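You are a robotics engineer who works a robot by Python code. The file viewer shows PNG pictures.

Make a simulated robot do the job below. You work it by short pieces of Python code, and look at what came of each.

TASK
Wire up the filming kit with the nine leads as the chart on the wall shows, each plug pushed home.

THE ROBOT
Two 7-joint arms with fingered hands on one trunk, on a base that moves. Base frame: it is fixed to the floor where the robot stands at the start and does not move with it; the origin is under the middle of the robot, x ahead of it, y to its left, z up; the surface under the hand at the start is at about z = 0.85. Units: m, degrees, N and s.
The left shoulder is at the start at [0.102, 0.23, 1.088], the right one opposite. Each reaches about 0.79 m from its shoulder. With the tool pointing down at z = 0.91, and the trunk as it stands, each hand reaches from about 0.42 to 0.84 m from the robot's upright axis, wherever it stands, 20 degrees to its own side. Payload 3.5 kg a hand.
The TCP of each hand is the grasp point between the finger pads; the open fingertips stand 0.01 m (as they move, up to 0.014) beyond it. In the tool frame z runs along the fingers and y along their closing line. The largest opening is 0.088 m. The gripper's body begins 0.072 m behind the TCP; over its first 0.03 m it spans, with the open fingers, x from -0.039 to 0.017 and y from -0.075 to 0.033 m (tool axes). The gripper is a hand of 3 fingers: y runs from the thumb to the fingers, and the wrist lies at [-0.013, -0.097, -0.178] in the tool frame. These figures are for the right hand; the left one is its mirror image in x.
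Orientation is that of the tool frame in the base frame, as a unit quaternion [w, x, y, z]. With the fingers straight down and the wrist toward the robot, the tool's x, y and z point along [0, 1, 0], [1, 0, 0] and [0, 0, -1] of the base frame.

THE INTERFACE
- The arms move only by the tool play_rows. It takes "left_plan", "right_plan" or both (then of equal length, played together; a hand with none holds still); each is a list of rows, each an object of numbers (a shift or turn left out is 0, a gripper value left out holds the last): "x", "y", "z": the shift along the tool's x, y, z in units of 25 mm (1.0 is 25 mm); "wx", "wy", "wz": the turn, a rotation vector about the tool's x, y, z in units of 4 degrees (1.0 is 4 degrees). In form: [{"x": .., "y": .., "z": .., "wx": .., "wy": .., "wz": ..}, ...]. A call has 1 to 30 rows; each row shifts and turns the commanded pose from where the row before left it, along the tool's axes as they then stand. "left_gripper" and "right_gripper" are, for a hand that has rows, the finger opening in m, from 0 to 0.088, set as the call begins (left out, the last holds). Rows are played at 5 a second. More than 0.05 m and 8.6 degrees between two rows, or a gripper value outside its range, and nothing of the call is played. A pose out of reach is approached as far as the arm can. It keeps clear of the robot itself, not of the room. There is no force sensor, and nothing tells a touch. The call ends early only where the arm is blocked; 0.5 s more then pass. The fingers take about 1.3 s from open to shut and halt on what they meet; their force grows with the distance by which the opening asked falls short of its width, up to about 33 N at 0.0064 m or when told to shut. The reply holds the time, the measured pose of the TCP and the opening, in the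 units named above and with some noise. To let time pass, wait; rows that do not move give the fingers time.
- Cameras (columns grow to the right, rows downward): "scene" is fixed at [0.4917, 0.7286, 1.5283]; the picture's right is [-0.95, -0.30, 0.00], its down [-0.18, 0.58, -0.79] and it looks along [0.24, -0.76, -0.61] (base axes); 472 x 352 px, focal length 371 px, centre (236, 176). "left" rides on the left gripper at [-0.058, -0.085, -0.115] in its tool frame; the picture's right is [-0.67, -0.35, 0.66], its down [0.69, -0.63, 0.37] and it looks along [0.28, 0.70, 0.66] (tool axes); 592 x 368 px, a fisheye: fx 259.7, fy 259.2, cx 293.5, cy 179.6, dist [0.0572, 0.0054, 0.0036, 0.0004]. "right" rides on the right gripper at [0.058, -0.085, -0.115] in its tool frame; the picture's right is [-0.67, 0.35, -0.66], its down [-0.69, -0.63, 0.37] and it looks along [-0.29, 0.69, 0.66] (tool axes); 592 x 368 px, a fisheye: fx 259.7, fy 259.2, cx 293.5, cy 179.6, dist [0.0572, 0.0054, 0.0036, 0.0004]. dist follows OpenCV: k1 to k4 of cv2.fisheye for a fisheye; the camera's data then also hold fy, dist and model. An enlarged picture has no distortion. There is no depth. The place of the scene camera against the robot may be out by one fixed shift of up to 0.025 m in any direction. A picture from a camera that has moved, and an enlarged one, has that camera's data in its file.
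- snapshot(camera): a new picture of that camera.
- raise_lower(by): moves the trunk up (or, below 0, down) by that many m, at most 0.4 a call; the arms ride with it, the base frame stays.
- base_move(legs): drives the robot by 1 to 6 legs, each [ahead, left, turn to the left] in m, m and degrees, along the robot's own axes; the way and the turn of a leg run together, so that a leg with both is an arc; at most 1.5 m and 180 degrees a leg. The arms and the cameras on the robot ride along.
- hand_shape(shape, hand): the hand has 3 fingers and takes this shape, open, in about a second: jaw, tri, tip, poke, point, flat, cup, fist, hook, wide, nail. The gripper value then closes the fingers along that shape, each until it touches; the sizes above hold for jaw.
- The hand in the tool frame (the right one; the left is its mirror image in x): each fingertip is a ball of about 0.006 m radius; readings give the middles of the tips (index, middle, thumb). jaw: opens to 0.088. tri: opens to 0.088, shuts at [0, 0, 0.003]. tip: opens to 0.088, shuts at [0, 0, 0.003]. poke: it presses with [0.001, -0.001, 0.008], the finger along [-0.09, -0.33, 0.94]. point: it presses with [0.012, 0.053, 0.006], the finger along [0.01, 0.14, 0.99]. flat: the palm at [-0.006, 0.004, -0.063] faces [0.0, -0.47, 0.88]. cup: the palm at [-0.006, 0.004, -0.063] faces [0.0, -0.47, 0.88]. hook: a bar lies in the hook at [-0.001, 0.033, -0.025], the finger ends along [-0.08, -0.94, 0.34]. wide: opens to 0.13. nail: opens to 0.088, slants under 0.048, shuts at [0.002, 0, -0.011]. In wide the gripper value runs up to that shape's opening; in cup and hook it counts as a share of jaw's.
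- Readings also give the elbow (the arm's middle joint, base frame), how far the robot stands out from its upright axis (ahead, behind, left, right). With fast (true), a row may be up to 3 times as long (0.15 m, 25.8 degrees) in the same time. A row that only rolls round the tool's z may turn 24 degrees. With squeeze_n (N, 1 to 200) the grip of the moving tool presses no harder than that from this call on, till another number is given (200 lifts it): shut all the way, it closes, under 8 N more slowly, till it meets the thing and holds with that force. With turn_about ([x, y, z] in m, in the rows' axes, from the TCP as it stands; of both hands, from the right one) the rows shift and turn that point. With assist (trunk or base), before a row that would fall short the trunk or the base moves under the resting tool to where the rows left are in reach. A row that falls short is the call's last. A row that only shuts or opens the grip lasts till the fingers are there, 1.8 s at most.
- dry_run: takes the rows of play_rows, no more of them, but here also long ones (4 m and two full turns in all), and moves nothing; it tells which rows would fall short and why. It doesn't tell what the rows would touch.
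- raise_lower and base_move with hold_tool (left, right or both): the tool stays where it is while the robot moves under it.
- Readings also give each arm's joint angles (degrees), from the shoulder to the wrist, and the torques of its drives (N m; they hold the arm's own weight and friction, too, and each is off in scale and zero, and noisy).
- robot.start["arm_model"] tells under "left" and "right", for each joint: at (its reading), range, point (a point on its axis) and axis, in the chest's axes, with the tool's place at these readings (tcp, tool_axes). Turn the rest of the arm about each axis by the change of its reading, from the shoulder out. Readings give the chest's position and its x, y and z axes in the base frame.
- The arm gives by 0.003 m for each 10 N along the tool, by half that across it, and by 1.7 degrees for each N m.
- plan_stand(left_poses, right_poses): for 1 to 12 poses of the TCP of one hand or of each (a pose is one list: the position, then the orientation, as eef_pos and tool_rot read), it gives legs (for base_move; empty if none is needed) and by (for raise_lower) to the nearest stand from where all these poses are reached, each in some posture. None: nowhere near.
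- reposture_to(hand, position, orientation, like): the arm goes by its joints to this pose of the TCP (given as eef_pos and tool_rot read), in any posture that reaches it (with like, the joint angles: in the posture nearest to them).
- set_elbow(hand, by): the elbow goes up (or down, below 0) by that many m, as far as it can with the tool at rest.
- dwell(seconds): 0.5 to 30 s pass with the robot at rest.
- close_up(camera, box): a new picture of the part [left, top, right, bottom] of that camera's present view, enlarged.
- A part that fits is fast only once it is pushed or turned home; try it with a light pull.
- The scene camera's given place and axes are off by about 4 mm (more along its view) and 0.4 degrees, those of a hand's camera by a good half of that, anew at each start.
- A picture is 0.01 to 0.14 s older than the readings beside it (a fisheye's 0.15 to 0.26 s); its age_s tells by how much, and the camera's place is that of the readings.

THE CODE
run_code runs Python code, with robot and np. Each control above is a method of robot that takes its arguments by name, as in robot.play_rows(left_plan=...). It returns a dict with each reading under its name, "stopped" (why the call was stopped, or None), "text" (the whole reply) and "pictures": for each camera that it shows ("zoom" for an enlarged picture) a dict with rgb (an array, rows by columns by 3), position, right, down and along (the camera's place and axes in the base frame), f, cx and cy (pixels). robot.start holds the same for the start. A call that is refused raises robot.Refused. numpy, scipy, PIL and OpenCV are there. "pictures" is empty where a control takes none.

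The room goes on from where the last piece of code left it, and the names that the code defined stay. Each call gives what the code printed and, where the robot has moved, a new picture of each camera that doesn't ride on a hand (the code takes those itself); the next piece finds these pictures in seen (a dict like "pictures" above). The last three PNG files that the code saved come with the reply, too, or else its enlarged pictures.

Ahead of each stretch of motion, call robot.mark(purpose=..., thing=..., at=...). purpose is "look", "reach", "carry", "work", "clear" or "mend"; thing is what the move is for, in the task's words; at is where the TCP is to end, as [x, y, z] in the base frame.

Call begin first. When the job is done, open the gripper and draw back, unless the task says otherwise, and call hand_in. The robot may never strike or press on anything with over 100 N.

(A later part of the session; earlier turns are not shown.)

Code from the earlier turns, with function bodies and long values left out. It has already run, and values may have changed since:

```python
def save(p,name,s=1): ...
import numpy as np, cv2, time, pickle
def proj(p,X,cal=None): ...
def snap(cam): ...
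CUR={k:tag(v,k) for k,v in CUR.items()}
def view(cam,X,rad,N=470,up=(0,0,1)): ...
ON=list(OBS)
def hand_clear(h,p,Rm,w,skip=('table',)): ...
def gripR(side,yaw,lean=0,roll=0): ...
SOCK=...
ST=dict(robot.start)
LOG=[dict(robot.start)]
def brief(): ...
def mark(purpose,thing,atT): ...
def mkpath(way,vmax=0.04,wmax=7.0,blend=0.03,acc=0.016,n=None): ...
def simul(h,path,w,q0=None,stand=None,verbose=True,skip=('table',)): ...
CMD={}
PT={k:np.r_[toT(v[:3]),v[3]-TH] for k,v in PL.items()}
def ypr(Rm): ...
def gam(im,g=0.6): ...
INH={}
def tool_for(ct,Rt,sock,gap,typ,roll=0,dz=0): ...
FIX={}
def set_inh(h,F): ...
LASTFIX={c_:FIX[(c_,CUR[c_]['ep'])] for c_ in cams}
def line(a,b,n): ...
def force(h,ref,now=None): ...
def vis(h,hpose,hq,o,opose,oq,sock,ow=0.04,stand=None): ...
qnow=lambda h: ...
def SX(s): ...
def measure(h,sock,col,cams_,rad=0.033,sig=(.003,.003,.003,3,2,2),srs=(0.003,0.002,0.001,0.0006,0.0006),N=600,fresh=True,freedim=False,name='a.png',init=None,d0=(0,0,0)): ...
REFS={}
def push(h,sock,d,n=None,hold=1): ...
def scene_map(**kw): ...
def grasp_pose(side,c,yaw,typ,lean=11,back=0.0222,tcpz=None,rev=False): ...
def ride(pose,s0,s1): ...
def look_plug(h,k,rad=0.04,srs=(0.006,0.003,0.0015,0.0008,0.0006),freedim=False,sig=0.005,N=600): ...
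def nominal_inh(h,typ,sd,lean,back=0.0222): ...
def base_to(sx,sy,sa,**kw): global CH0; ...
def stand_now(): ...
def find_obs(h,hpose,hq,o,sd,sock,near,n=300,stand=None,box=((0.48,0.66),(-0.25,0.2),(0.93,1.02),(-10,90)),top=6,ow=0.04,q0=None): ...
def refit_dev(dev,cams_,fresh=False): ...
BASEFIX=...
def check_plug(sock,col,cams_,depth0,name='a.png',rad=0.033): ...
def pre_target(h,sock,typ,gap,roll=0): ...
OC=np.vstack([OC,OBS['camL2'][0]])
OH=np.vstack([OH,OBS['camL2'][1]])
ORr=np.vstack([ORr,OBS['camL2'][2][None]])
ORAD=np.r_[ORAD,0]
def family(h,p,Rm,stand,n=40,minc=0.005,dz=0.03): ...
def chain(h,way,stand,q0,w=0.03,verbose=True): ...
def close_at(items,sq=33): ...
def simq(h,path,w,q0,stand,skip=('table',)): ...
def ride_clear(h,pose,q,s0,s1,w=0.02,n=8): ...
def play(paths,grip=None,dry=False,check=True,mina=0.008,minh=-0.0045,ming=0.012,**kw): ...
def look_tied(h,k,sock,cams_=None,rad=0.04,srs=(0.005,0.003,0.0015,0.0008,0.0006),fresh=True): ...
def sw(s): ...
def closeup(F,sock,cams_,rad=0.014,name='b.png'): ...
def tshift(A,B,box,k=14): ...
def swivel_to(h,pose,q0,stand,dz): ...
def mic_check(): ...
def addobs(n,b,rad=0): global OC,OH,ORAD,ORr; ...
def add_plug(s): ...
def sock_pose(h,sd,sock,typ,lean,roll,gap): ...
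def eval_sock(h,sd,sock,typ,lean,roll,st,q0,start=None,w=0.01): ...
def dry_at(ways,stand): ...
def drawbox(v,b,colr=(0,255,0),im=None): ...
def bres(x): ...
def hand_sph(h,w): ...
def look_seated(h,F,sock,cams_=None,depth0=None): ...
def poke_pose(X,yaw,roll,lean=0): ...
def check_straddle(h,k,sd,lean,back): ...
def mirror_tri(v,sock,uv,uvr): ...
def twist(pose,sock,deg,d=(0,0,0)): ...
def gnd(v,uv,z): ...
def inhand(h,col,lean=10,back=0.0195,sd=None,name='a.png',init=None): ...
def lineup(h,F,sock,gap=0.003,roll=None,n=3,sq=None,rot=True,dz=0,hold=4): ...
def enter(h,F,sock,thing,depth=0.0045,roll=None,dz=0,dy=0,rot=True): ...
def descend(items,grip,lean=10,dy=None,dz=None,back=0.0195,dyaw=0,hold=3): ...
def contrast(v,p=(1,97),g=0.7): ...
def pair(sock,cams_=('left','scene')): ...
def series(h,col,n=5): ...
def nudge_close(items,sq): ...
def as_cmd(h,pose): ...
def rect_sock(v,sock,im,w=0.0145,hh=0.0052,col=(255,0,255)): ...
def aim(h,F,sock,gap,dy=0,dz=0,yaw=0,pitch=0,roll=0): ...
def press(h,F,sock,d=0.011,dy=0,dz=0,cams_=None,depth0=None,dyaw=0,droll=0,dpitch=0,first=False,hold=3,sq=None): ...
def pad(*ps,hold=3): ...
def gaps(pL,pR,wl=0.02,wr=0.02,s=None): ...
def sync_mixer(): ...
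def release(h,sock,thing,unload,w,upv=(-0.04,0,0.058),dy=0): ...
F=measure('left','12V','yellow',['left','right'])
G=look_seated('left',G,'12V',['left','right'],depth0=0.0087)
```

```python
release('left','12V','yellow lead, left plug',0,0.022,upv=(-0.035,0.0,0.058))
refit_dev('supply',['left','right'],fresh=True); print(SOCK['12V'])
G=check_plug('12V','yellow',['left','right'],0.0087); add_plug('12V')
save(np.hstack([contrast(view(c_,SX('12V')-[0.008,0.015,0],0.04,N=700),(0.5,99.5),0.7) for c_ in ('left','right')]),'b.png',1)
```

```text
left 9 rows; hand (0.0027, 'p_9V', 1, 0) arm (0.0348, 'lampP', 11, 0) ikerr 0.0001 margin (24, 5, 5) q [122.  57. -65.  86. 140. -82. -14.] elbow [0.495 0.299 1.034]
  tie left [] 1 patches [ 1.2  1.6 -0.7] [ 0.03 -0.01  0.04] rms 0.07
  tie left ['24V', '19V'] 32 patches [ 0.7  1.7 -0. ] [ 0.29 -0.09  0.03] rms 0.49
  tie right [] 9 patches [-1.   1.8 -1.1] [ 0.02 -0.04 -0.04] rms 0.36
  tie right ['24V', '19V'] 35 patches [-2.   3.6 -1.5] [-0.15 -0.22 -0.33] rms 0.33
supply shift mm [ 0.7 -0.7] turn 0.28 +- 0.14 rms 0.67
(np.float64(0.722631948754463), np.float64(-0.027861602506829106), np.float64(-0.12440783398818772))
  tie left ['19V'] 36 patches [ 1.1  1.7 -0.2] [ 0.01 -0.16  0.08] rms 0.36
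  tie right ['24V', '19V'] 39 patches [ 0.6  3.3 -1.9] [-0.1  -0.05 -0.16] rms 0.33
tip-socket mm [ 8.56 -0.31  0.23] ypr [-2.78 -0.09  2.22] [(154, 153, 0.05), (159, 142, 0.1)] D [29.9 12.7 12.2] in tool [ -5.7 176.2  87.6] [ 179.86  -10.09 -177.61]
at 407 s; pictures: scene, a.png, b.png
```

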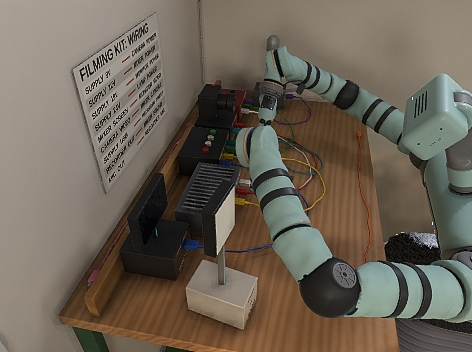

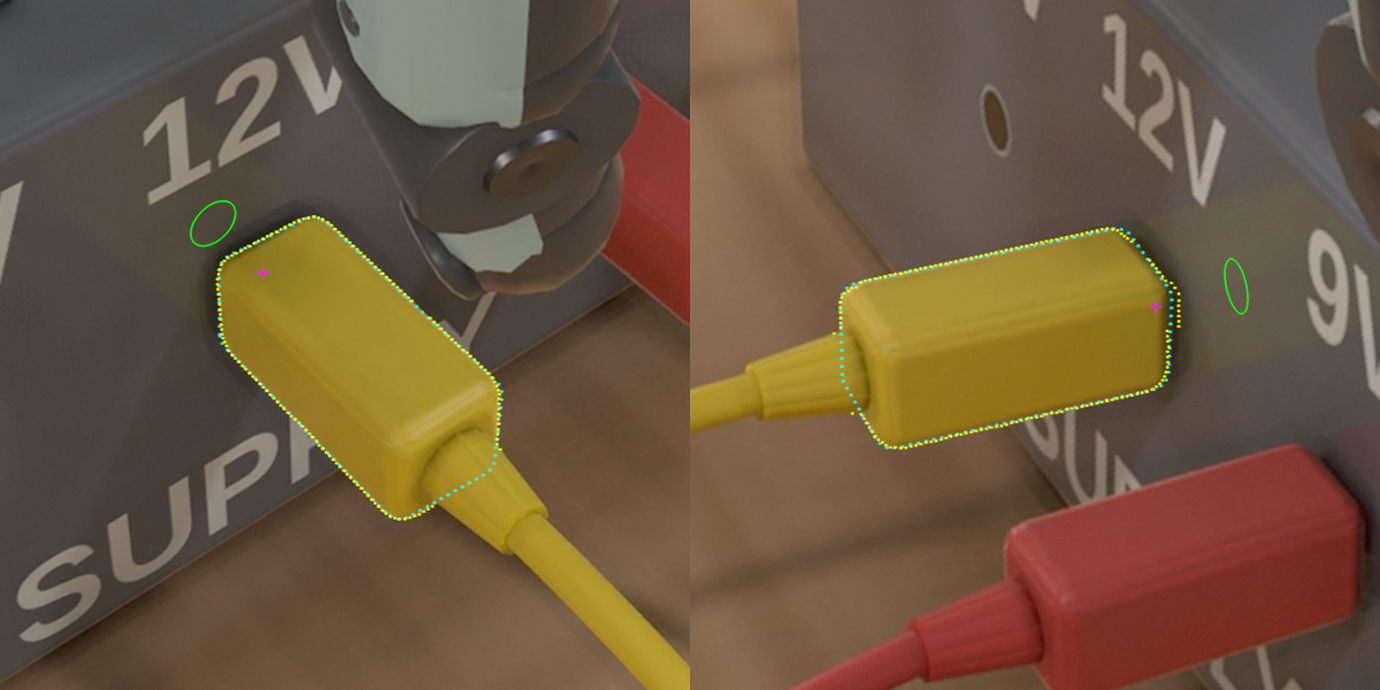

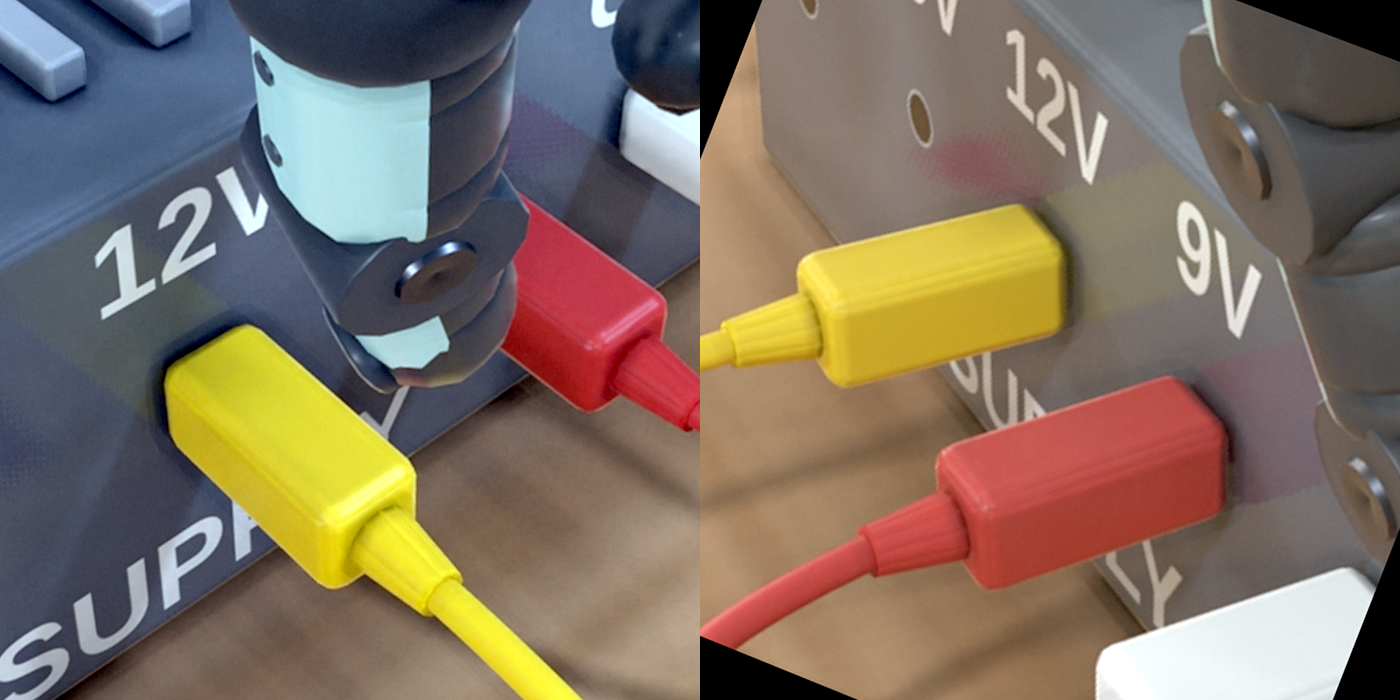

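```python
s0=stand_now(); qL=qnow('left'); qR=qnow('right')
FIX[('scene',CUR['scene']['ep'])]=BASEFIX['scene'].copy(); save(scene_map(),'a.png',1)
for st in [(0.055,0.0,0),(0.055,0.06,5),(0.055,0.1,5),(0.055,0.1,12),(0.055,0.15,8),(0.055,0.2,5),(0.055,0.05,15)]:
    eval_sock('left','L','19V','dc',11,0,st,qL,w=0.007); eval_sock('right','R','monPOWER','dc',11,0,st,qR,w=0.007)
eval_sock('left','L','monPOWER','dc',11,0,(0.055,0.15,0),qL,w=0.007); eval_sock('left','L','monPOWER','dc',11,25,(0.055,0.15,0),qL,w=0.007)
```

```text
lL 19V lean 11 roll 0 (0.055, 0.0, 0) face 0.0043 hand (0.0078, 'p_12V', 1) arm (0.0171, 'lampP', 12) e 0.0001 mg 31 [118.  48. -67.  76. 133. -79. -17.] [0.5  0.32 1.  ]
rR monPOWER lean 11 roll 0 (0.055, 0.0, 0) face 0.0053 hand (-0.0039, 'lampB', 3) arm (0.0628, 'table', 2) e 0.0562 mg 22 [125.   8. -57.  24. 123. -83. -29.] [ 0.49 -0.1   0.99]
lL 19V lean 11 roll 0 (0.055, 0.06, 5) face 0.0043 hand (0.0078, 'p_12V', 1) arm (0.0212, 'lampP', 12) e 0.0002 mg 32 [123.  28. -68.  58. 132. -79. -20.] [0.49 0.31 1.01]
rR monPOWER lean 11 roll 0 (0.055, 0.06, 5) face 0.0053 hand (-0.0039, 'lampB', 3) arm (0.0478, 'monS', 15) e 0.0002 mg 25 [122.  20. -53.  27. 124. -90. -29.] [ 0.52 -0.06  1.  ]
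lL 19V lean 11 roll 0 (0.055, 0.1, 5) face 0.0043 hand (0.0078, 'p_12V', 1) arm (0.0224, 'lampP', 12) e 0.0 mg 33 [126.  20. -68.  50. 131. -79. -20.] [0.49 0.31 1.01]
rR monPOWER lean 11 roll 0 (0.055, 0.1, 5) face 0.0053 hand (-0.0039, 'lampB', 3) arm (0.0477, 'monS', 15) e 0.0 mg 39 [118.  29. -53.  41. 125. -91. -25.] [ 0.53 -0.08  0.99]
lL 19V lean 11 roll 0 (0.055, 0.1, 12) face 0.0043 hand (0.0078, 'p_12V', 1) arm (0.0419, 'lampP', 13) e 0.0064 mg 9 [134.  -4. -62.  11. 138. -88. -37.] [0.43 0.23 1.01]
rR monPOWER lean 11 roll 0 (0.055, 0.1, 12) face 0.0053 hand (-0.0039, 'lampB', 3) arm (0.047, 'table', 1) e 0.0002 mg 40 [111.  44. -53.  59. 124. -90. -17.] [ 0.56 -0.1   0.98]
lL 19V lean 11 roll 0 (0.055, 0.15, 8) face 0.0043 hand (0.0078, 'p_12V', 1) arm (0.0398, 'lampP', 13) e 0.0124 mg 9 [133.  -2. -65.  17. 136. -83. -32.] [0.44 0.27 1.01]
rR monPOWER lean 11 roll 0 (0.055, 0.15, 8) face 0.0053 hand (-0.0039, 'lampB', 3) arm (0.0477, 'monS', 15) e 0.0002 mg 37 [111.  44. -52.  58. 127. -92. -20.] [ 0.54 -0.09  0.97]
lL 19V lean 11 roll 0 (0.055, 0.2, 5) face 0.0043 hand (0.0078, 'p_12V', 1) arm (0.0371, 'lampP', 14) e 0.0265 mg 2 [135.  -9. -65.   4. 138. -84. -35.] [0.43 0.26 1.01]
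rR monPOWER lean 11 roll 0 (0.055, 0.2, 5) face 0.0053 hand (-0.0039, 'lampB', 3) arm (0.0477, 'monS', 15) e 0.0 mg 34 [111.  45. -51.  57. 130. -95. -24.] [ 0.53 -0.07  0.97]
lL 19V lean 11 roll 0 (0.055, 0.05, 15) face 0.0043 hand (0.0078, 'p_12V', 1) arm (0.0437, 'lampP', 14) e 0.0002 mg 23 [130.   4. -64.  25. 138. -87. -34.] [0.44 0.24 1.01]
rR monPOWER lean 11 roll 0 (0.055, 0.05, 15) face 0.0053 hand (-0.0039, 'lampB', 3) arm (0.0457, 'table', 1) e 0.0002 mg 42 [113.  42. -54.  56. 122. -88. -15.] [ 0.57 -0.11  0.98]
lL monPOWER lean 11 roll 0 (0.055, 0.15, 0) face 0.0051 hand (-0.0146, 'lampP', 41) arm (-0.0358, 'lampP', 14) e 0.0001 mg 25 [120.  37. -65.  46. 139. -88. -32.] [0.51 0.41 1.  ]
lL monPOWER lean 11 roll 25 (0.055, 0.15, 0) face 0.0051 hand (-0.0204, 'lampP', 44) arm (-0.0445, 'lampP', 13) e 0.0081 mg 9 [ 131.   14.  -76.   11.  138. -109.  -34.] [0.49 0.29 1.03]
at 407 s; pictures: a.png
```

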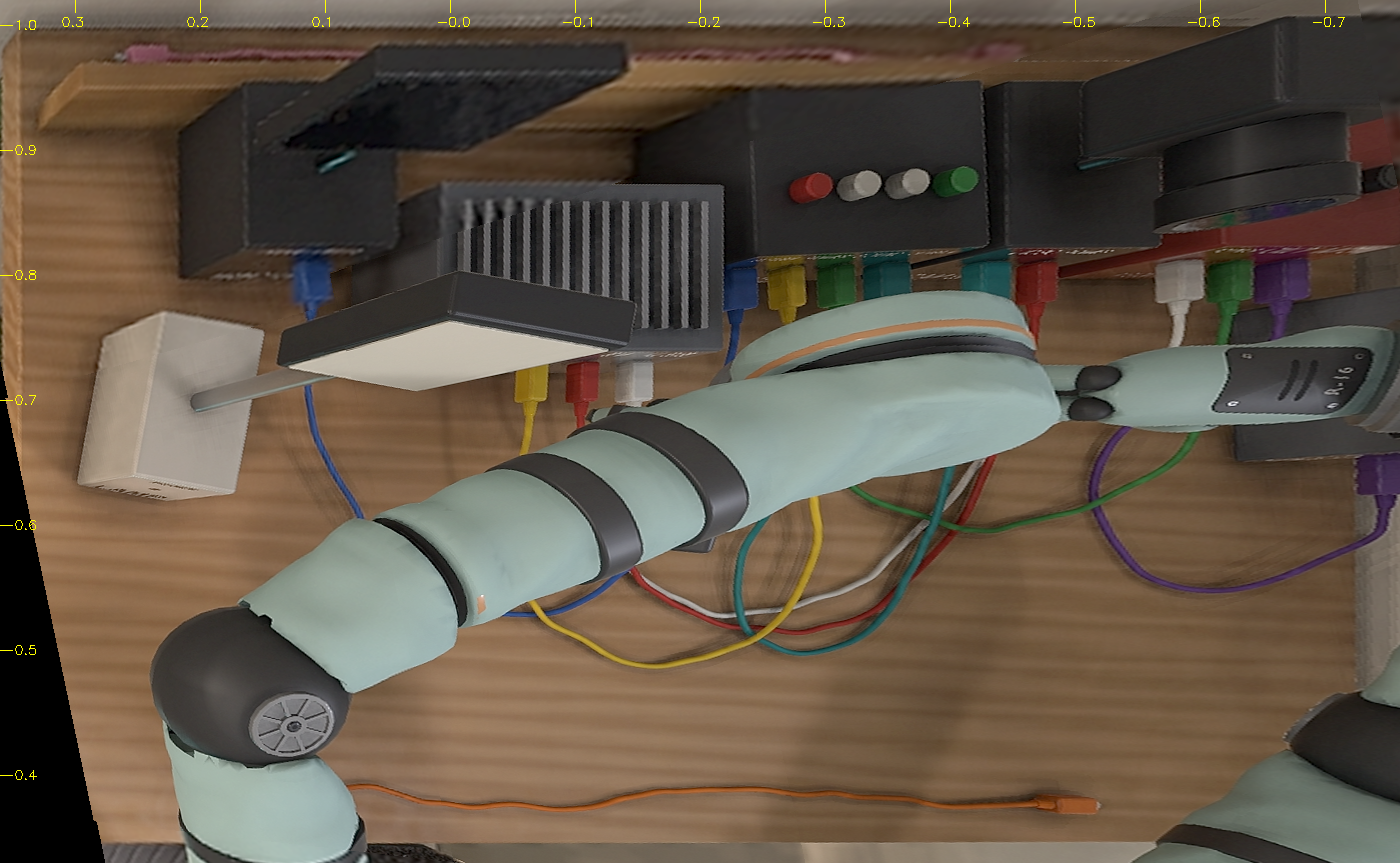

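```python
for n in ('lampB','lampP','monB','supply'): i=ON.index(n); print(n,OC[i],OH[i],ypr(ORr[i]),ORAD[i])
print([n for n in ON])
snap('scene'); FIX[('scene',CUR['scene']['ep'])]=np.array([-.0005,0,.0003,0,0,0]); v=view('scene',[0.72,0.23,0.88],0.12,N=1000)
im=gam(v['rgb'],0.7).copy()
def boxlines(v,im,n,col=(255,0,0)):
    i=ON.index(n); S=np.array([[a,b,c] for a in(-1,1) for b in(-1,1) for c in(-1,1)]); P=OC[i]+(S*(OH[i]+ORAD[i]))@ORr[i].T; U=proj(v,P)
    for a in range(8):
        for b in range(a):
            if np.abs(S[a]-S[b]).sum()==2: cv2.line(im,tuple(np.round(U[a]).astype(int).tolist()),tuple(np.round(U[b]).astype(int).tolist()),col,1)
for n in ('lampB','monB'): boxlines(v,im,n)
save(im,'a.png',1); vLamp=v; print(hand_sph('right',0.007)[:6].round(4))
```

```text
lampB [0.686  0.249  0.8845] [0.06   0.037  0.0365] [-11.   0.   0.] 0.0
lampP [0.685 0.249 1.09 ] [0.011 0.041 0.05 ] [-11.   0.   0.] 0.0
monB [0.857  0.1595 0.8845] [0.06   0.0545 0.0365] [0. 0. 0.] 0.0
supply [ 0.782  -0.0285  0.8865] [0.06   0.1035 0.0385] [0. 0. 0.] 0.0
['table', 'wallB', 'wallR', 'rail', 'lampB', 'lampP', 'lampS', 'monB', 'monS', 'supply', 'mixer', 'mixK', 'camB', 'camC', 'camL', 'rec', 'recK', 'micB', 'micS', 'micH', 'camL2', 'p_9V', 'p_USB', 'p_camPOWER', 'p_recPOWER', 'p_mxSCREEN', 'p_monVIDEO', 'p_recMIC', 'p_mic', 'p_mxSOUND', 'p_recOUT', 'p_camVIDEO', 'p_mxCAMERA', 'p_mxPOWER', 'p_12V']
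[[ 0.005   0.0095  0.003   0.0065]
 [ 0.0063  0.018  -0.008   0.007 ]
 [ 0.0077  0.0244 -0.019   0.0075]
 [ 0.009   0.0314 -0.03    0.008 ]
 [ 0.009   0.0314 -0.03    0.008 ]
 [ 0.01    0.0248 -0.042   0.008 ]]
at 407 s; pictures: a.png
```

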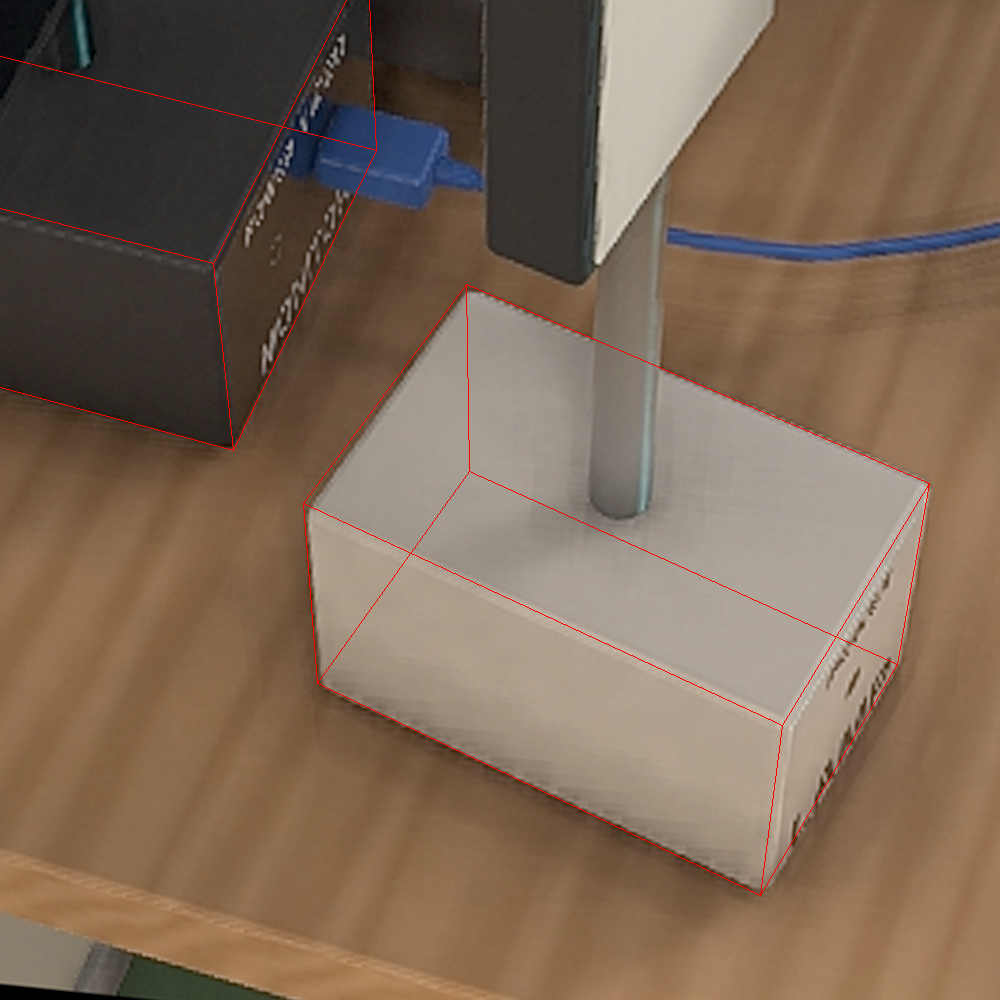

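```python
inh=nominal_inh('right','dc','R',11,0.0195)
for roll in (0,8,14,20,26):
    out=[]
    for gap,dz in ((0.012,0.04),(0.01,0.02),(0.007,0),(0.003,0),(-0.009,0)):
        p,Rm=tool_for(*inh,'monPOWER',gap,'dc',roll); p=p-Rm@[0,.003,0]+[0,0,dz]; out.append(hand_clear('right',p,Rm,0.007,('table','monB')))
    print(roll,out,hand_clear('right',p,Rm,0.02,('table','monB')))
for roll in (-14,-20): eval_sock('right','R','monPOWER','dc',11,roll,(0.055,0.07,10),qR,w=0.007)
gL=grasp_pose('L',PT['orangeL'],PT['orangeL'][3],'dc',10,0.0195); gRr=grasp_pose('R',PT['orangeR'],PT['orangeR'][3],'dc',10,0.0195)
hL=(gL[0]+[0,0,0.055],gL[1]); hR=(gRr[0]+[0,0,0.055],gRr[1])
for s1 in [(-0.15,-0.12,0),(-0.19,-0.1,0),(-0.19,-0.06,-4),(-0.22,-0.08,0)]:
    pr=ride(CMD['right'],s0,s1); pl_=ride(CMD['left'],s0,s1)
    o=simq('right',mkpath([pr,hR,gRr]),0.03,qR,s1); print('==',s1,o[2],round(o[3],4),round(o[4]),np.degrees(o[0]).round(0),o[5].round(3))
    o=simq('left',mkpath([pl_,hL,gL]),0.03,qL,s1); print('   ',o[2],round(o[3],4),round(o[4]),np.degrees(o[0]).round(0),o[5].round(3))
```

```text
0 [(0.0148, 'lampB', 0), (0.0052, 'lampB', 2), (-0.0016, 'lampB', 3), (0.0023, 'lampB', 3), (0.0078, 'p_monVIDEO', 25)] (0.0035, 'p_monVIDEO', 25)
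8 [(0.0155, 'lampB', 0), (0.0071, 'lampB', 1), (0.0005, 'lampB', 3), (0.0041, 'lampB', 3), (0.0055, 'p_monVIDEO', 25)] (0.0007, 'p_monVIDEO', 25)
14 [(0.0161, 'lampB', 0), (0.0083, 'lampB', 1), (0.0027, 'lampB', 3), (0.0041, 'p_monVIDEO', 25), (0.0038, 'p_monVIDEO', 26)] (-0.0011, 'p_monVIDEO', 25)
20 [(0.0168, 'lampB', 0), (0.0096, 'lampB', 1), (0.0037, 'p_monVIDEO', 26), (0.0016, 'p_monVIDEO', 26), (0.0007, 'p_monVIDEO', 26)] (-0.0022, 'p_monVIDEO', 25)
26 [(0.0176, 'lampB', 0), (0.0112, 'lampB', 1), (0.0014, 'p_monVIDEO', 26), (-0.0012, 'p_monVIDEO', 26), (-0.0024, 'p_monVIDEO', 26)] (-0.0043, 'p_monVIDEO', 26)
rR monPOWER lean 11 roll -14 (0.055, 0.07, 10) face 0.0053 hand (0.0016, 'lampB', 3) arm (0.0379, 'table', 2) e 0.0002 mg 41 [107.  40. -46.  59. 123. -78. -24.] [ 0.55 -0.14  0.95]
rR monPOWER lean 11 roll -20 (0.055, 0.07, 10) face 0.0053 hand (0.0028, 'p_monVIDEO', 26) arm (0.0251, 'table', 6) e 0.0002 mg 41 [103.  42. -43.  62. 123. -73. -27.] [ 0.55 -0.15  0.93]
== (-0.15, -0.12, 0) (0.0575, 'wallR', 6, 16) 0.0001 16 [ 97. 112. -61. 128. 100. -80.  69.] [ 0.048 -0.632  1.037]
    (0.145, 'table', 6, 0) 0.0002 13 [125.  99. -86. 131.  99. -89.  85.] [0.115 0.386 1.043]
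== (-0.19, -0.1, 0) (0.0793, 'wallR', 6, 16) 0.0001 19 [ 96. 107. -62. 118.  99. -79.  63.] [ 0.034 -0.611  1.027]
    (0.1452, 'table', 15, 16) 0.0002 22 [126.  91. -88. 122.  98. -88.  85.] [0.114 0.385 1.048]
== (-0.19, -0.06, -4) (0.1069, 'wallR', 6, 15) 0.0002 19 [ 96. 103. -61. 111. 100. -78.  55.] [ 0.02  -0.583  1.019]
    (0.1451, 'table', 15, 16) 0.0002 18 [128.  92. -90. 126.  99. -93.  93.] [0.142 0.405 1.051]
== (-0.22, -0.08, 0) (0.1019, 'wallR', 6, 16) 0.0002 19 [ 95. 103. -61. 109.  99. -78.  57.] [ 0.022 -0.588  1.02 ]
    (0.1452, 'table', 15, 16) 0.0002 26 [127.  84. -90. 115.  97. -88.  85.] [0.113 0.384 1.051]
at 407 s; pictures: none, as the robot has not moved
```

```python
S8=(-0.185,-0.07,-2)
print(ride_clear('right',CMD['right'],qR,s0,S8,0.03),ride_clear('left',CMD['left'],qL,s0,S8,0.03))
mark('reach','orange lead, both plugs',gL[0]); base_to(*S8); s1=stand_now()
wR=[CMD['right'],(hR[0]+[0.01,0.05,0.025],gripR('R',-75,10)),hR]; wL=[CMD['left'],(hL[0]+[0.01,-0.05,0.025],gripR('L',75,10)),hL]
pL=mkpath(wL); pR=mkpath(wR,n=len(pL)); pL=mkpath(wL,n=len(pR)); pL,pR=pad(pL,pR)
simul('right',pR,0.03); simul('left',pL,0.03)
if play({'right':pR,'left':pL},dry=True):
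    play({'right':pR,'left':pL},{'right':0.03,'left':0.03}); brief()
    FL,i1=look_plug('left','orangeL'); FR,i2=look_plug('right','orangeR'); save(np.hstack([i1,i2]),'a.png',1.15)
```

```text
((0.0738, 'supply', 12), (0.0728, 'table', 2)) ((0.0503, 'supply', 12), (0.0536, 'lampP', 12))
stand [-0.183 -0.077 -1.67 ] stopped None
right 19 rows; hand (0.2273, 'wallR', 41, 15) arm (0.0983, 'wallR', 6, 15) ikerr 0.0001 margin (19, 5, 0) q [102. 106. -58. 112. 109. -88.  58.] elbow [ 0.031 -0.592  1.032]
left 19 rows; hand (0.1909, 'lampB', 15, 15) arm (0.1542, 'table', 6, 0) ikerr 0.0002 margin (23, 4, 14) q [136.  91. -89. 121. 109. -97.  88.] elbow [0.128 0.394 1.069]
DRY ok
t 413.7 stand [-0.185 -0.078 -1.67 ] chest [-0.0781, -0.0845, 0.9549]
  left [0.3888 0.1781 0.917 ] w 0.0273 q [131.7, 91.1, -86.2, 121.9, 107.6, -96.7, 87.7] elbow [0.123 0.398 1.074]
  right [ 0.3757 -0.4858  0.9166] w 0.0316 q [97.7, 106.3, -55.9, 112.4, 108.0, -86.4, 57.6] elbow [ 0.023 -0.595  1.041]
orangeL [0.3902 0.1787 0.8556] [88.81 -0.    0.  ] [(145, 144, 0.05)] [29.9 12.7 12.2]
orangeR [ 0.3771 -0.4892  0.8556] [-91.  -0.  -0.] [(145, 141, 0.09)] [29.9 12.7 12.2]
at 414 s; pictures: scene, a.png
```

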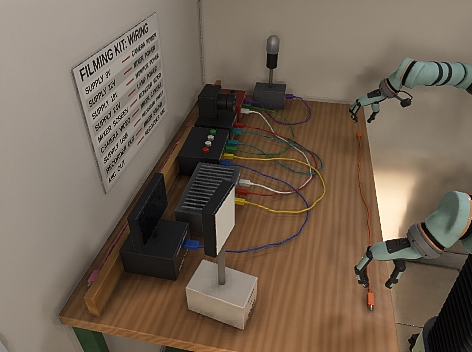

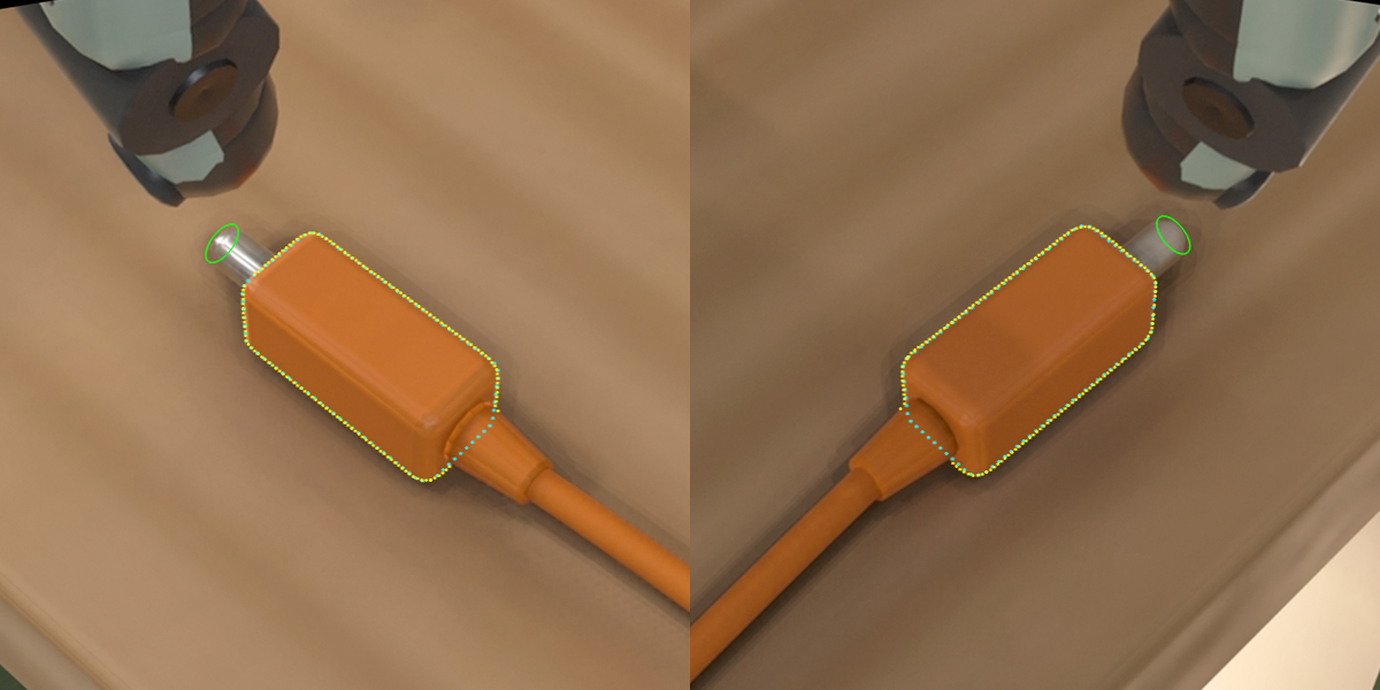

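```python
descend({'left':(FL,'L'),'right':(FR,'R')},{'left':0.027,'right':0.027},lean=10,dy={'left':0.0,'right':0.003},dz={'left':-0.0005,'right':-0.0003},back={'left':0.0198,'right':0.0198})
FL1,i1=check_straddle('left','orangeL','L',10,0.0202); FR1,i2=check_straddle('right','orangeR','R',10,0.0195); save(np.hstack([i1,i2]),'a.png',1.15)
```

```text
left d [ 0.0007 -0.004  -0.0558]
right d [ 0.0023  0.001  -0.0552]
DRY ok
{'left': ([0.39, 0.1738, 0.861], [-3.8, 0.8, 0.1]), 'right': ([0.3769, -0.4834, 0.8614], [-1.7, -1.3, -0.9])}
orangeL [0.391  0.1803 0.8556] [88.22  0.    0.  ] [(94, 84, 0.12)] [29.9 12.7 12.2]
[(91, 91, 0.02)] [0.3892 0.1791 0.8578] nominal [ 4.9 -0.6  5.5] in tool [3.8 0.2 5.2] [  -0.26  -10.33 -179.91] [0.3889 0.1744 0.8622]
tips in plug frame [[-9.1, -18.6, 0.3], [4.7, -18.7, 2.8], [-4.2, 19.1, 1.9]]
orangeR [ 0.3766 -0.489   0.8556] [-90.74  -0.    -0.  ] [(101, 96, 0.08)] [29.9 12.7 12.2]
[(103, 101, 0.06)] [ 0.376  -0.4885  0.8564] nominal [-4.2 -3.   5.4] in tool [-3.8 -2.6  4.4] [-179.82   -9.96 -179.93] [ 0.3787 -0.484   0.8601]
tips in plug frame [[-8.9, 21.7, -0.4], [4.9, 21.7, 2.0], [-4.0, -16.4, 1.3]]
at 416 s; pictures: scene, a.png
```

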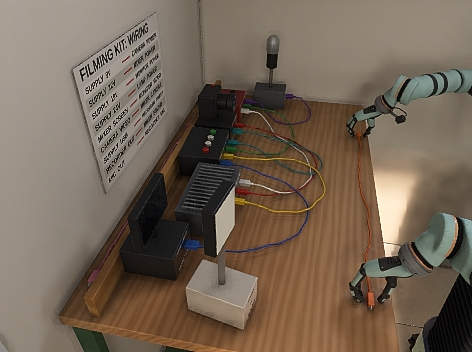

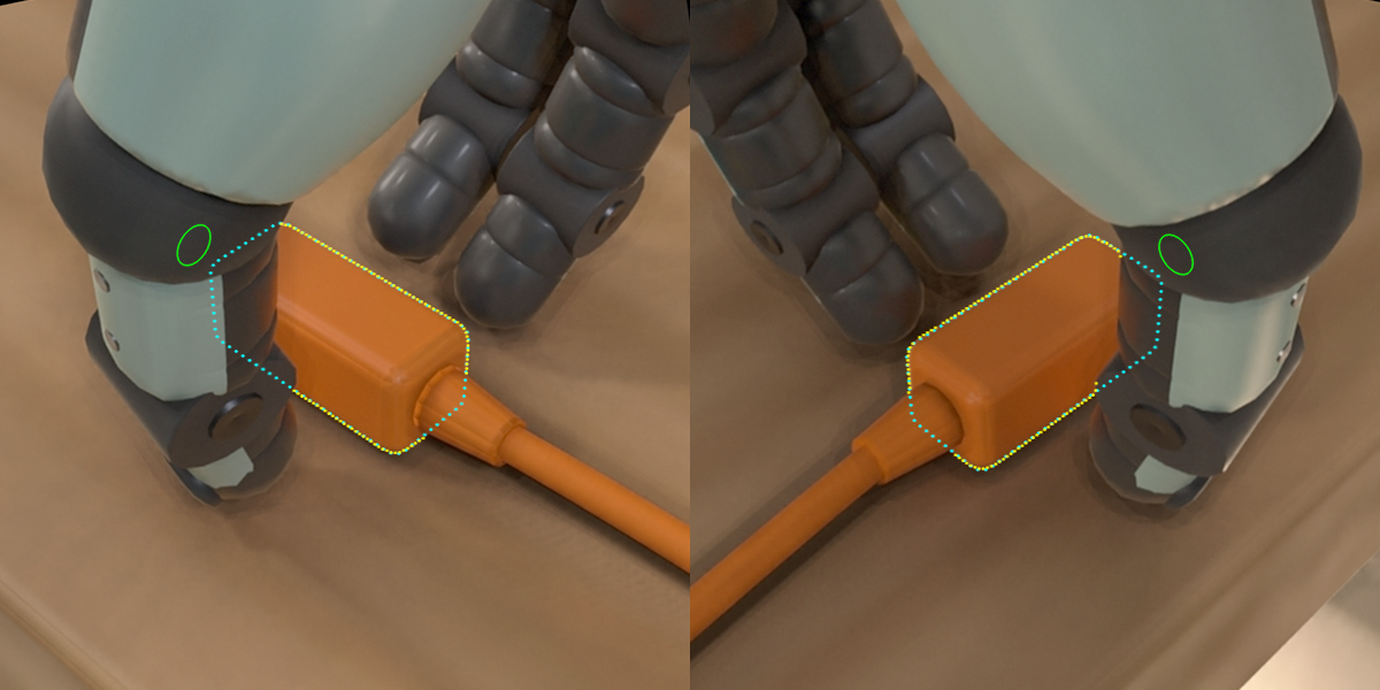

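```python
close_at({'left':(FL1,[-0.0004,0,0]),'right':(FR1,[-0.0004,0,0])},14)
GL,i1=inhand('left','orange',10,0.0202); GR,i2=inhand('right','orange',10,0.0195); save(np.hstack([i1,i2]),'a.png',1.0); print(ST['left_fingertips'],ST['right_fingertips'])
s0=stand_now(); S9=(0.055,0.07,10); cL=CMD['left']; cR=CMD['right']
eL=(np.array([0.335,0.07,1.01]),gripR('L',55,10)); eR=(np.array([0.375,-0.41,1.01]),gripR('R',-55,10)); print(ride(eL,s0,S9)[0],ride(eR,s0,S9)[0])
wL=[cL,(cL[0]+[0.0,-0.012,0.06],cL[1]),eL]; wR=[cR,(cR[0]+[0.0,0.008,0.06],cR[1]),eR]
pL=mkpath(wL,vmax=0.03); pR=mkpath(wR,vmax=0.03,n=len(pL)); pL=mkpath(wL,vmax=0.03,n=len(pR))
q1=simul('left',pL,0.01); q2=simul('right',pR,0.01)
print(ride_clear('left',eL,q1,s0,S9),ride_clear('right',eR,q2,s0,S9)); play({'left':pL,'right':pR},dry=True)
```

```text
{'left': (0.0075, [0.3901, 0.1736, 0.8611]), 'right': (0.0076, [0.3767, -0.4839, 0.8614])}
left [(63, 63, 0.04)] nominal [ 4.9 -0.6  5.5] [  0. -10. 180.] in tool [3.6 0.1 4.3] [   1.76  -10.55 -179.24] w 0.0075
right [(64, 64, 0.04)] nominal [-4.2 -3.   5.4] [180. -10. 180.] in tool [-4.1 -3.6  4. ] [-178.37  -13.03  179.33] w 0.0076
[[-0.0067, 0.0103, 0.0037], [0.0088, 0.0107, 0.0035], [0.0003, -0.0105, 0.0018]] [[0.0047, 0.0094, 0.0038], [-0.0092, 0.0088, 0.0033], [0.0007, -0.0103, 0.0019]]
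[0.5366 0.3201 1.01  ] [ 0.6728 -0.1419  1.01  ]
left 9 rows; hand (0.195, 'lampB', 15, 0) arm (0.1525, 'table', 15, 0) ikerr 0.0001 margin (20, 4, 0) q [141.  83. -74. 117. 128. -96.  62.] elbow [0.145 0.364 1.096]
right 9 rows; hand (0.23, 'wallR', 41, 0) arm (0.0961, 'wallR', 6, 0) ikerr 0.0002 margin (30, 4, 0) q [ 109.   95.  -46.   99.  133. -100.   28.] elbow [ 0.076 -0.576  1.035]
((0.1045, 'lampP', 15), (0.1454, 'table', 0)) ((0.0829, 'supply', 12), (0.0712, 'table', 1))
DRY ok
at 418 s; pictures: scene, a.png
```

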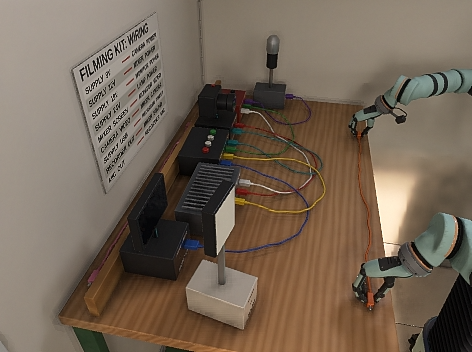

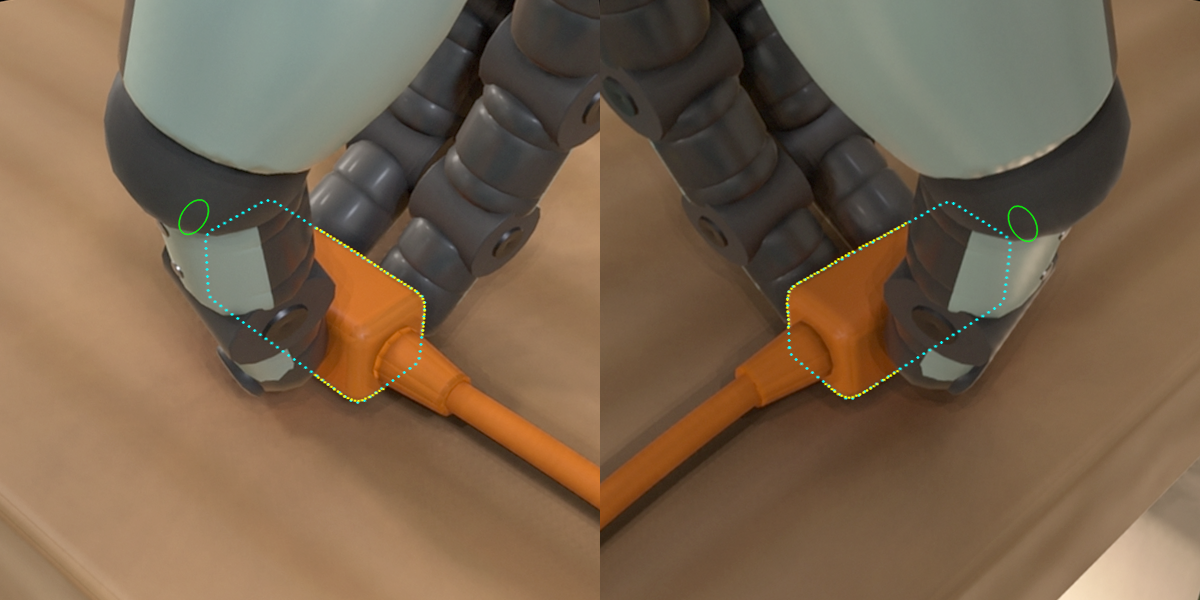

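```python
mark('carry','orange lead',[0.69,0.011,0.895])
play({'left':pL,'right':pR}); base_to(*S9); s1=stand_now(); qL=qnow('left'); qR=qnow('right'); brief()
GL,i1=inhand('left','orange',init=INH['left']); GR,i2=inhand('right','orange',init=INH['right']); save(np.hstack([i1,i2]),'a.png',1.0)
pre=pre_target('left','19V','dc',0.006,roll=0); pL=mkpath([CMD['left'],(np.array([0.59,0.12,0.975]),gripR('L',30,10)),(pre[0]+[-0.03,0.003,0.022],pre[1]),pre],vmax=0.035); qa=simul('left',pL,0.007)
simul('left',line(pre,(pre[0]+[0.022,0,0],pre[1]),3),0.007,q0=qa,skip=('table','supply'))
out=find_obs('left',pre,qa,'right','R','19V',np.array([.66,-.15,.97]),n=900,stand=s1,box=((0.53,0.68),(-0.2,-0.04),(0.95,1.0),(-75,0)),q0=qR,ow=0.01,top=8)
```

```text
stand [ 0.054  0.063 10.13 ] stopped None
t 422.6 stand [ 0.054  0.063 10.13 ] chest [0.1408, 0.1004, 0.9473]
  left [0.5293 0.3125 1.0096] w 0.0077 q [140.1, 83.4, -71.3, 118.7, 128.9, -97.5, 64.2] elbow [0.286 0.564 1.098]
  right [ 0.6648 -0.1523  1.0101] w 0.0081 q [107.6, 96.8, -43.9, 101.3, 134.2, -100.4, 28.9] elbow [ 0.405 -0.377  1.04 ]
left [(65, 63, 0.04)] nominal [3.6 0.1 4.3] [   1.76  -10.55 -179.24] in tool [3.4 0.8 5.4] [   1.4   -11.82 -178.45] w 0.0077
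right [(61, 60, 0.05)] nominal [-4.1 -3.6  4. ] [-178.37  -13.03  179.33] in tool [-3.2 -4.1  3.6] [-178.91  -13.03  179.87] w 0.0081
left 13 rows; hand (0.0105, 'p_12V', 13, 12) arm (0.0334, 'lampP', 13, 12) ikerr 0.0001 margin (26, 4, 0) q [121.  19. -58.  55. 123. -82. -17.] elbow [0.47  0.311 0.987]
left 3 rows; hand (0.0084, 'p_12V', 1, 1) arm (0.0287, 'lampP', 13, 2) ikerr 0.0 margin (37, 2, 2) q [123.  14. -56.  43. 125. -84. -24.] elbow [0.467 0.286 0.991]
-0.0012 [ 0.604 -0.065  0.955] -71 {'scene': [-0.0059, -0.0014], 'other': [0.0067, 0.0043], 'px': [267.0, 120.0], 'dist': np.float64(0.28), 'graze': 52, 'elev': 37}
-0.0012 [ 0.616 -0.057  0.955] -73 {'scene': [-0.0059, -0.0014], 'other': [0.0071, 0.0051], 'px': [260.0, 125.0], 'dist': np.float64(0.27), 'graze': 51, 'elev': 39}
-0.0012 [ 0.606 -0.061  0.951] -70 {'scene': [-0.0059, -0.0014], 'other': [0.0068, 0.0043], 'px': [271.0, 123.0], 'dist': np.float64(0.28), 'graze': 53, 'elev': 36}
-0.0012 [ 0.618 -0.05   0.965] -67 {'scene': [-0.0059, -0.0014], 'other': [0.0055, 0.0053], 'px': [262.0, 142.0], 'dist': np.float64(0.28), 'graze': 50, 'elev': 40}
-0.0013 [ 0.601 -0.053  0.965] -61 {'scene': [-0.0059, -0.0014], 'other': [0.0053, 0.0042], 'px': [278.0, 148.0], 'dist': np.float64(0.3), 'graze': 52, 'elev': 37}
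-0.0013 [ 0.585 -0.063  0.974] -69 {'scene': [-0.0059, -0.0014], 'other': [0.0065, 0.0045], 'px': [268.0, 127.0], 'dist': np.float64(0.31), 'graze': 52, 'elev': 37}
-0.0013 [ 0.58  -0.064  0.982] -71 {'scene': [-0.0059, -0.0014], 'other': [0.0063, 0.0047], 'px': [263.0, 125.0], 'dist': np.float64(0.32), 'graze': 51, 'elev': 38}
-0.0013 [ 0.57  -0.074  0.994] -74 {'scene': [-0.0059, -0.0014], 'other': [0.005, 0.0048], 'px': [252.0, 114.0], 'dist': np.float64(0.33), 'graze': 50, 'elev': 39}
at 423 s; pictures: scene, a.png
```

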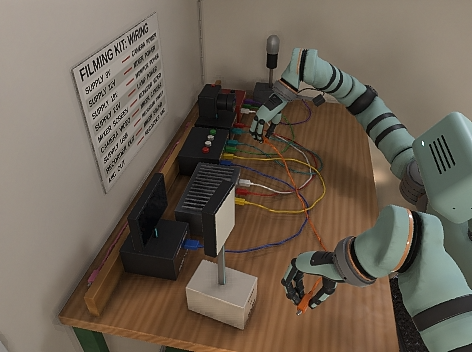

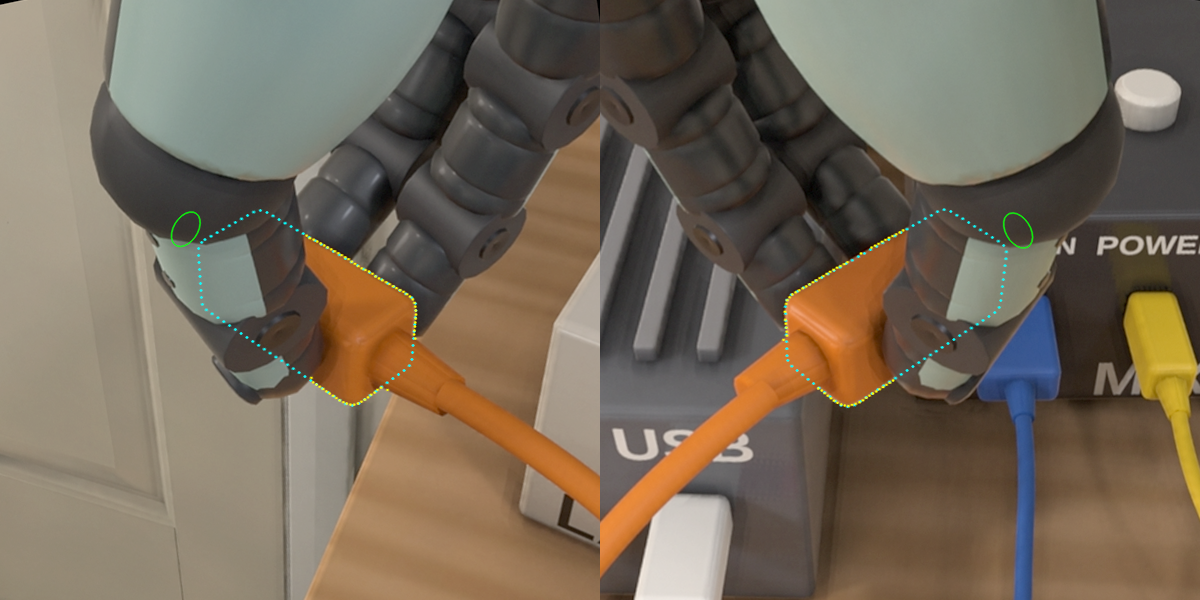

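```python
obsR=(np.array([0.595,-0.066,0.965]),gripR('R',-68,10))
pR=mkpath([CMD['right'],obsR],n=len(pL)); pL2,pR=pad(pL,pR); qo=simul('right',pR,0.01)
print(gaps(pL2,pR,0.01,0.01),vis('left',pre,qa,'right',obsR,qo,'19V',0.01))
mark('carry','orange lead, left plug',pre[0])
if play({'right':pR,'left':pL2},dry=True):
    play({'right':pR,'left':pL2}); brief()
    LASTFIX['right']=BASEFIX['right'].copy(); LASTFIX['left']=BASEFIX['left'].copy(); LASTFIX['scene']=BASEFIX['scene'].copy()
    F=measure('left','19V','orange',['left','right']); print(ST['left_fingertips'])
```

```text
right 16 rows; hand (0.0872, 'supply', 12, 2) arm (0.0714, 'table', 1, 0) ikerr 0.0001 margin (18, 4, 11) q [ 119.   90.  -54.  126.  125. -113.   87.] elbow [ 0.436 -0.349  1.047]
[0.359, 0.359, 0.321, 0.277, 0.234, 0.192, 0.151, 0.115, 0.083, 0.057, 0.041, 0.047, 0.053, 0.053, 0.053, 0.053] {'scene': [-0.0059, -0.0014], 'other': [0.0057, 0.0042], 'px': [269.0, 125.0], 'dist': np.float64(0.3), 'graze': 52, 'elev': 37}
DRY ok
t 426.5 stand [ 0.053  0.062 10.13 ] chest [0.1401, 0.0992, 0.9476]
  left [0.6872 0.012  0.8937] w 0.0052 q [120.3, 19.2, -56.7, 56.6, 122.3, -82.9, -15.9] elbow [0.469 0.313 0.988]
  right [ 0.5956 -0.0656  0.9641] w 0.0071 q [119.4, 89.2, -54.0, 126.7, 125.7, -113.7, 88.4] elbow [ 0.439 -0.347  1.051]
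  tie left ['24V'] 13 patches [ 1.6  1.9 -1.1] [ 0.15 -0.07  0.03] rms 0.44
  tie right ['19V'] 9 patches [ 2.2  2.4 -2. ] [ 0.02 -0.03  0.06] rms 0.37
  sigma tip mm [0.18 0.14 0.24] deg [0.7 0.4 0.2] fix {'left': [2.4, 1.5, -1.8], 'right': [2.3, 2.4, -2.1]}
tip-socket mm [-4.5   2.37  0.05] ypr [ 0.78 -3.34 -0.18] [(58, 50, 0.09), (106, 90, 0.07)] D [29.9 12.7 12.2] in tool [4.  0.5 5.3] [   0.69   -8.36 -178.86]
[[-0.0055, 0.0089, 0.0041], [0.0082, 0.0102, 0.0031], [-0.0004, -0.0099, 0.0034]]
at 427 s; pictures: scene, a.png
```

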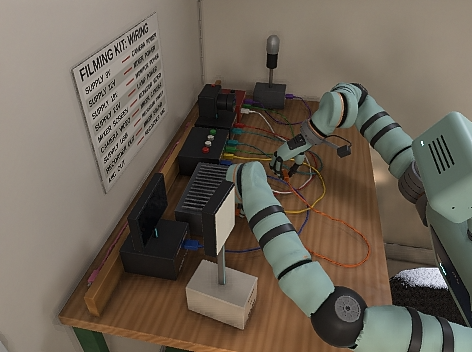

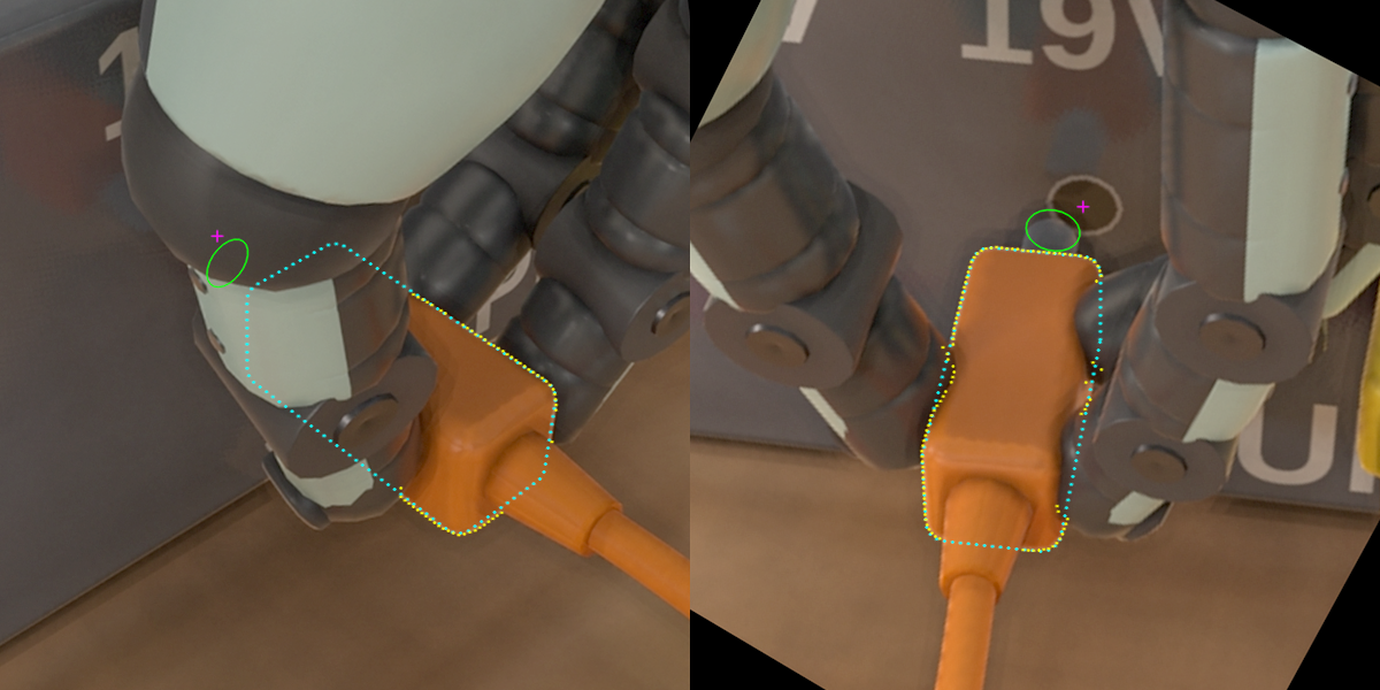

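```python
set_inh('left',F); REFS['left']=LOG[-1]
t1=aim('left',F,'19V',0.0025,dy=-0.0001,dz=0.0,yaw=0,pitch=-0.8,roll=0); t2=(t1[0]+[0.007,0,0],t1[1]); mark('work','orange lead, left plug',t2[0])
simul('left',[t1,t2,(t2[0]+[0.012,0,0],t2[1])],0.007,skip=('table','supply'))
play({'left':line(CMD['left'],t1,2)+[t1]+line(t1,t2,3)+[t2]*3},check=False); print(force('left',REFS['left']),ST['left_fingertips'])
F=measure('left','19V','orange',['left','right'])
```

```text
left 3 rows; hand (0.0074, 'p_12V', 1, 2) arm (0.0313, 'lampP', 12, 2) ikerr 0.0001 margin (34, 4, 2) q [124.  11. -54.  36. 128. -89. -26.] elbow [0.463 0.268 0.995]
[ 5.3 -0.2 -0.7] [[-0.0063, 0.0096, 0.005], [0.0082, 0.0102, 0.0031], [-0.0009, -0.0101, 0.0038]]
  tie left ['24V'] 14 patches [ 1.6  2.4 -0.9] [ 0.18 -0.09  0.02] rms 0.46
  tie right [] 16 patches [ 2.2  2.1 -2.1] [ 0.01 -0.05  0.09] rms 0.5
  sigma tip mm [0.18 0.14 0.23] deg [0.7 0.3 0.2] fix {'left': [2.1, 2.2, -1.4], 'right': [2.1, 2.1, -2.1]}
tip-socket mm [ 2.36 -0.1   0.53] ypr [ 1.97 -1.6  -0.02] [(54, 47, 0.08), (112, 86, 0.07)] D [29.9 12.7 12.2] in tool [3.2 0.6 5.2] [  -1.54   -7.44 -178.32]
at 428 s; pictures: scene, a.png
```

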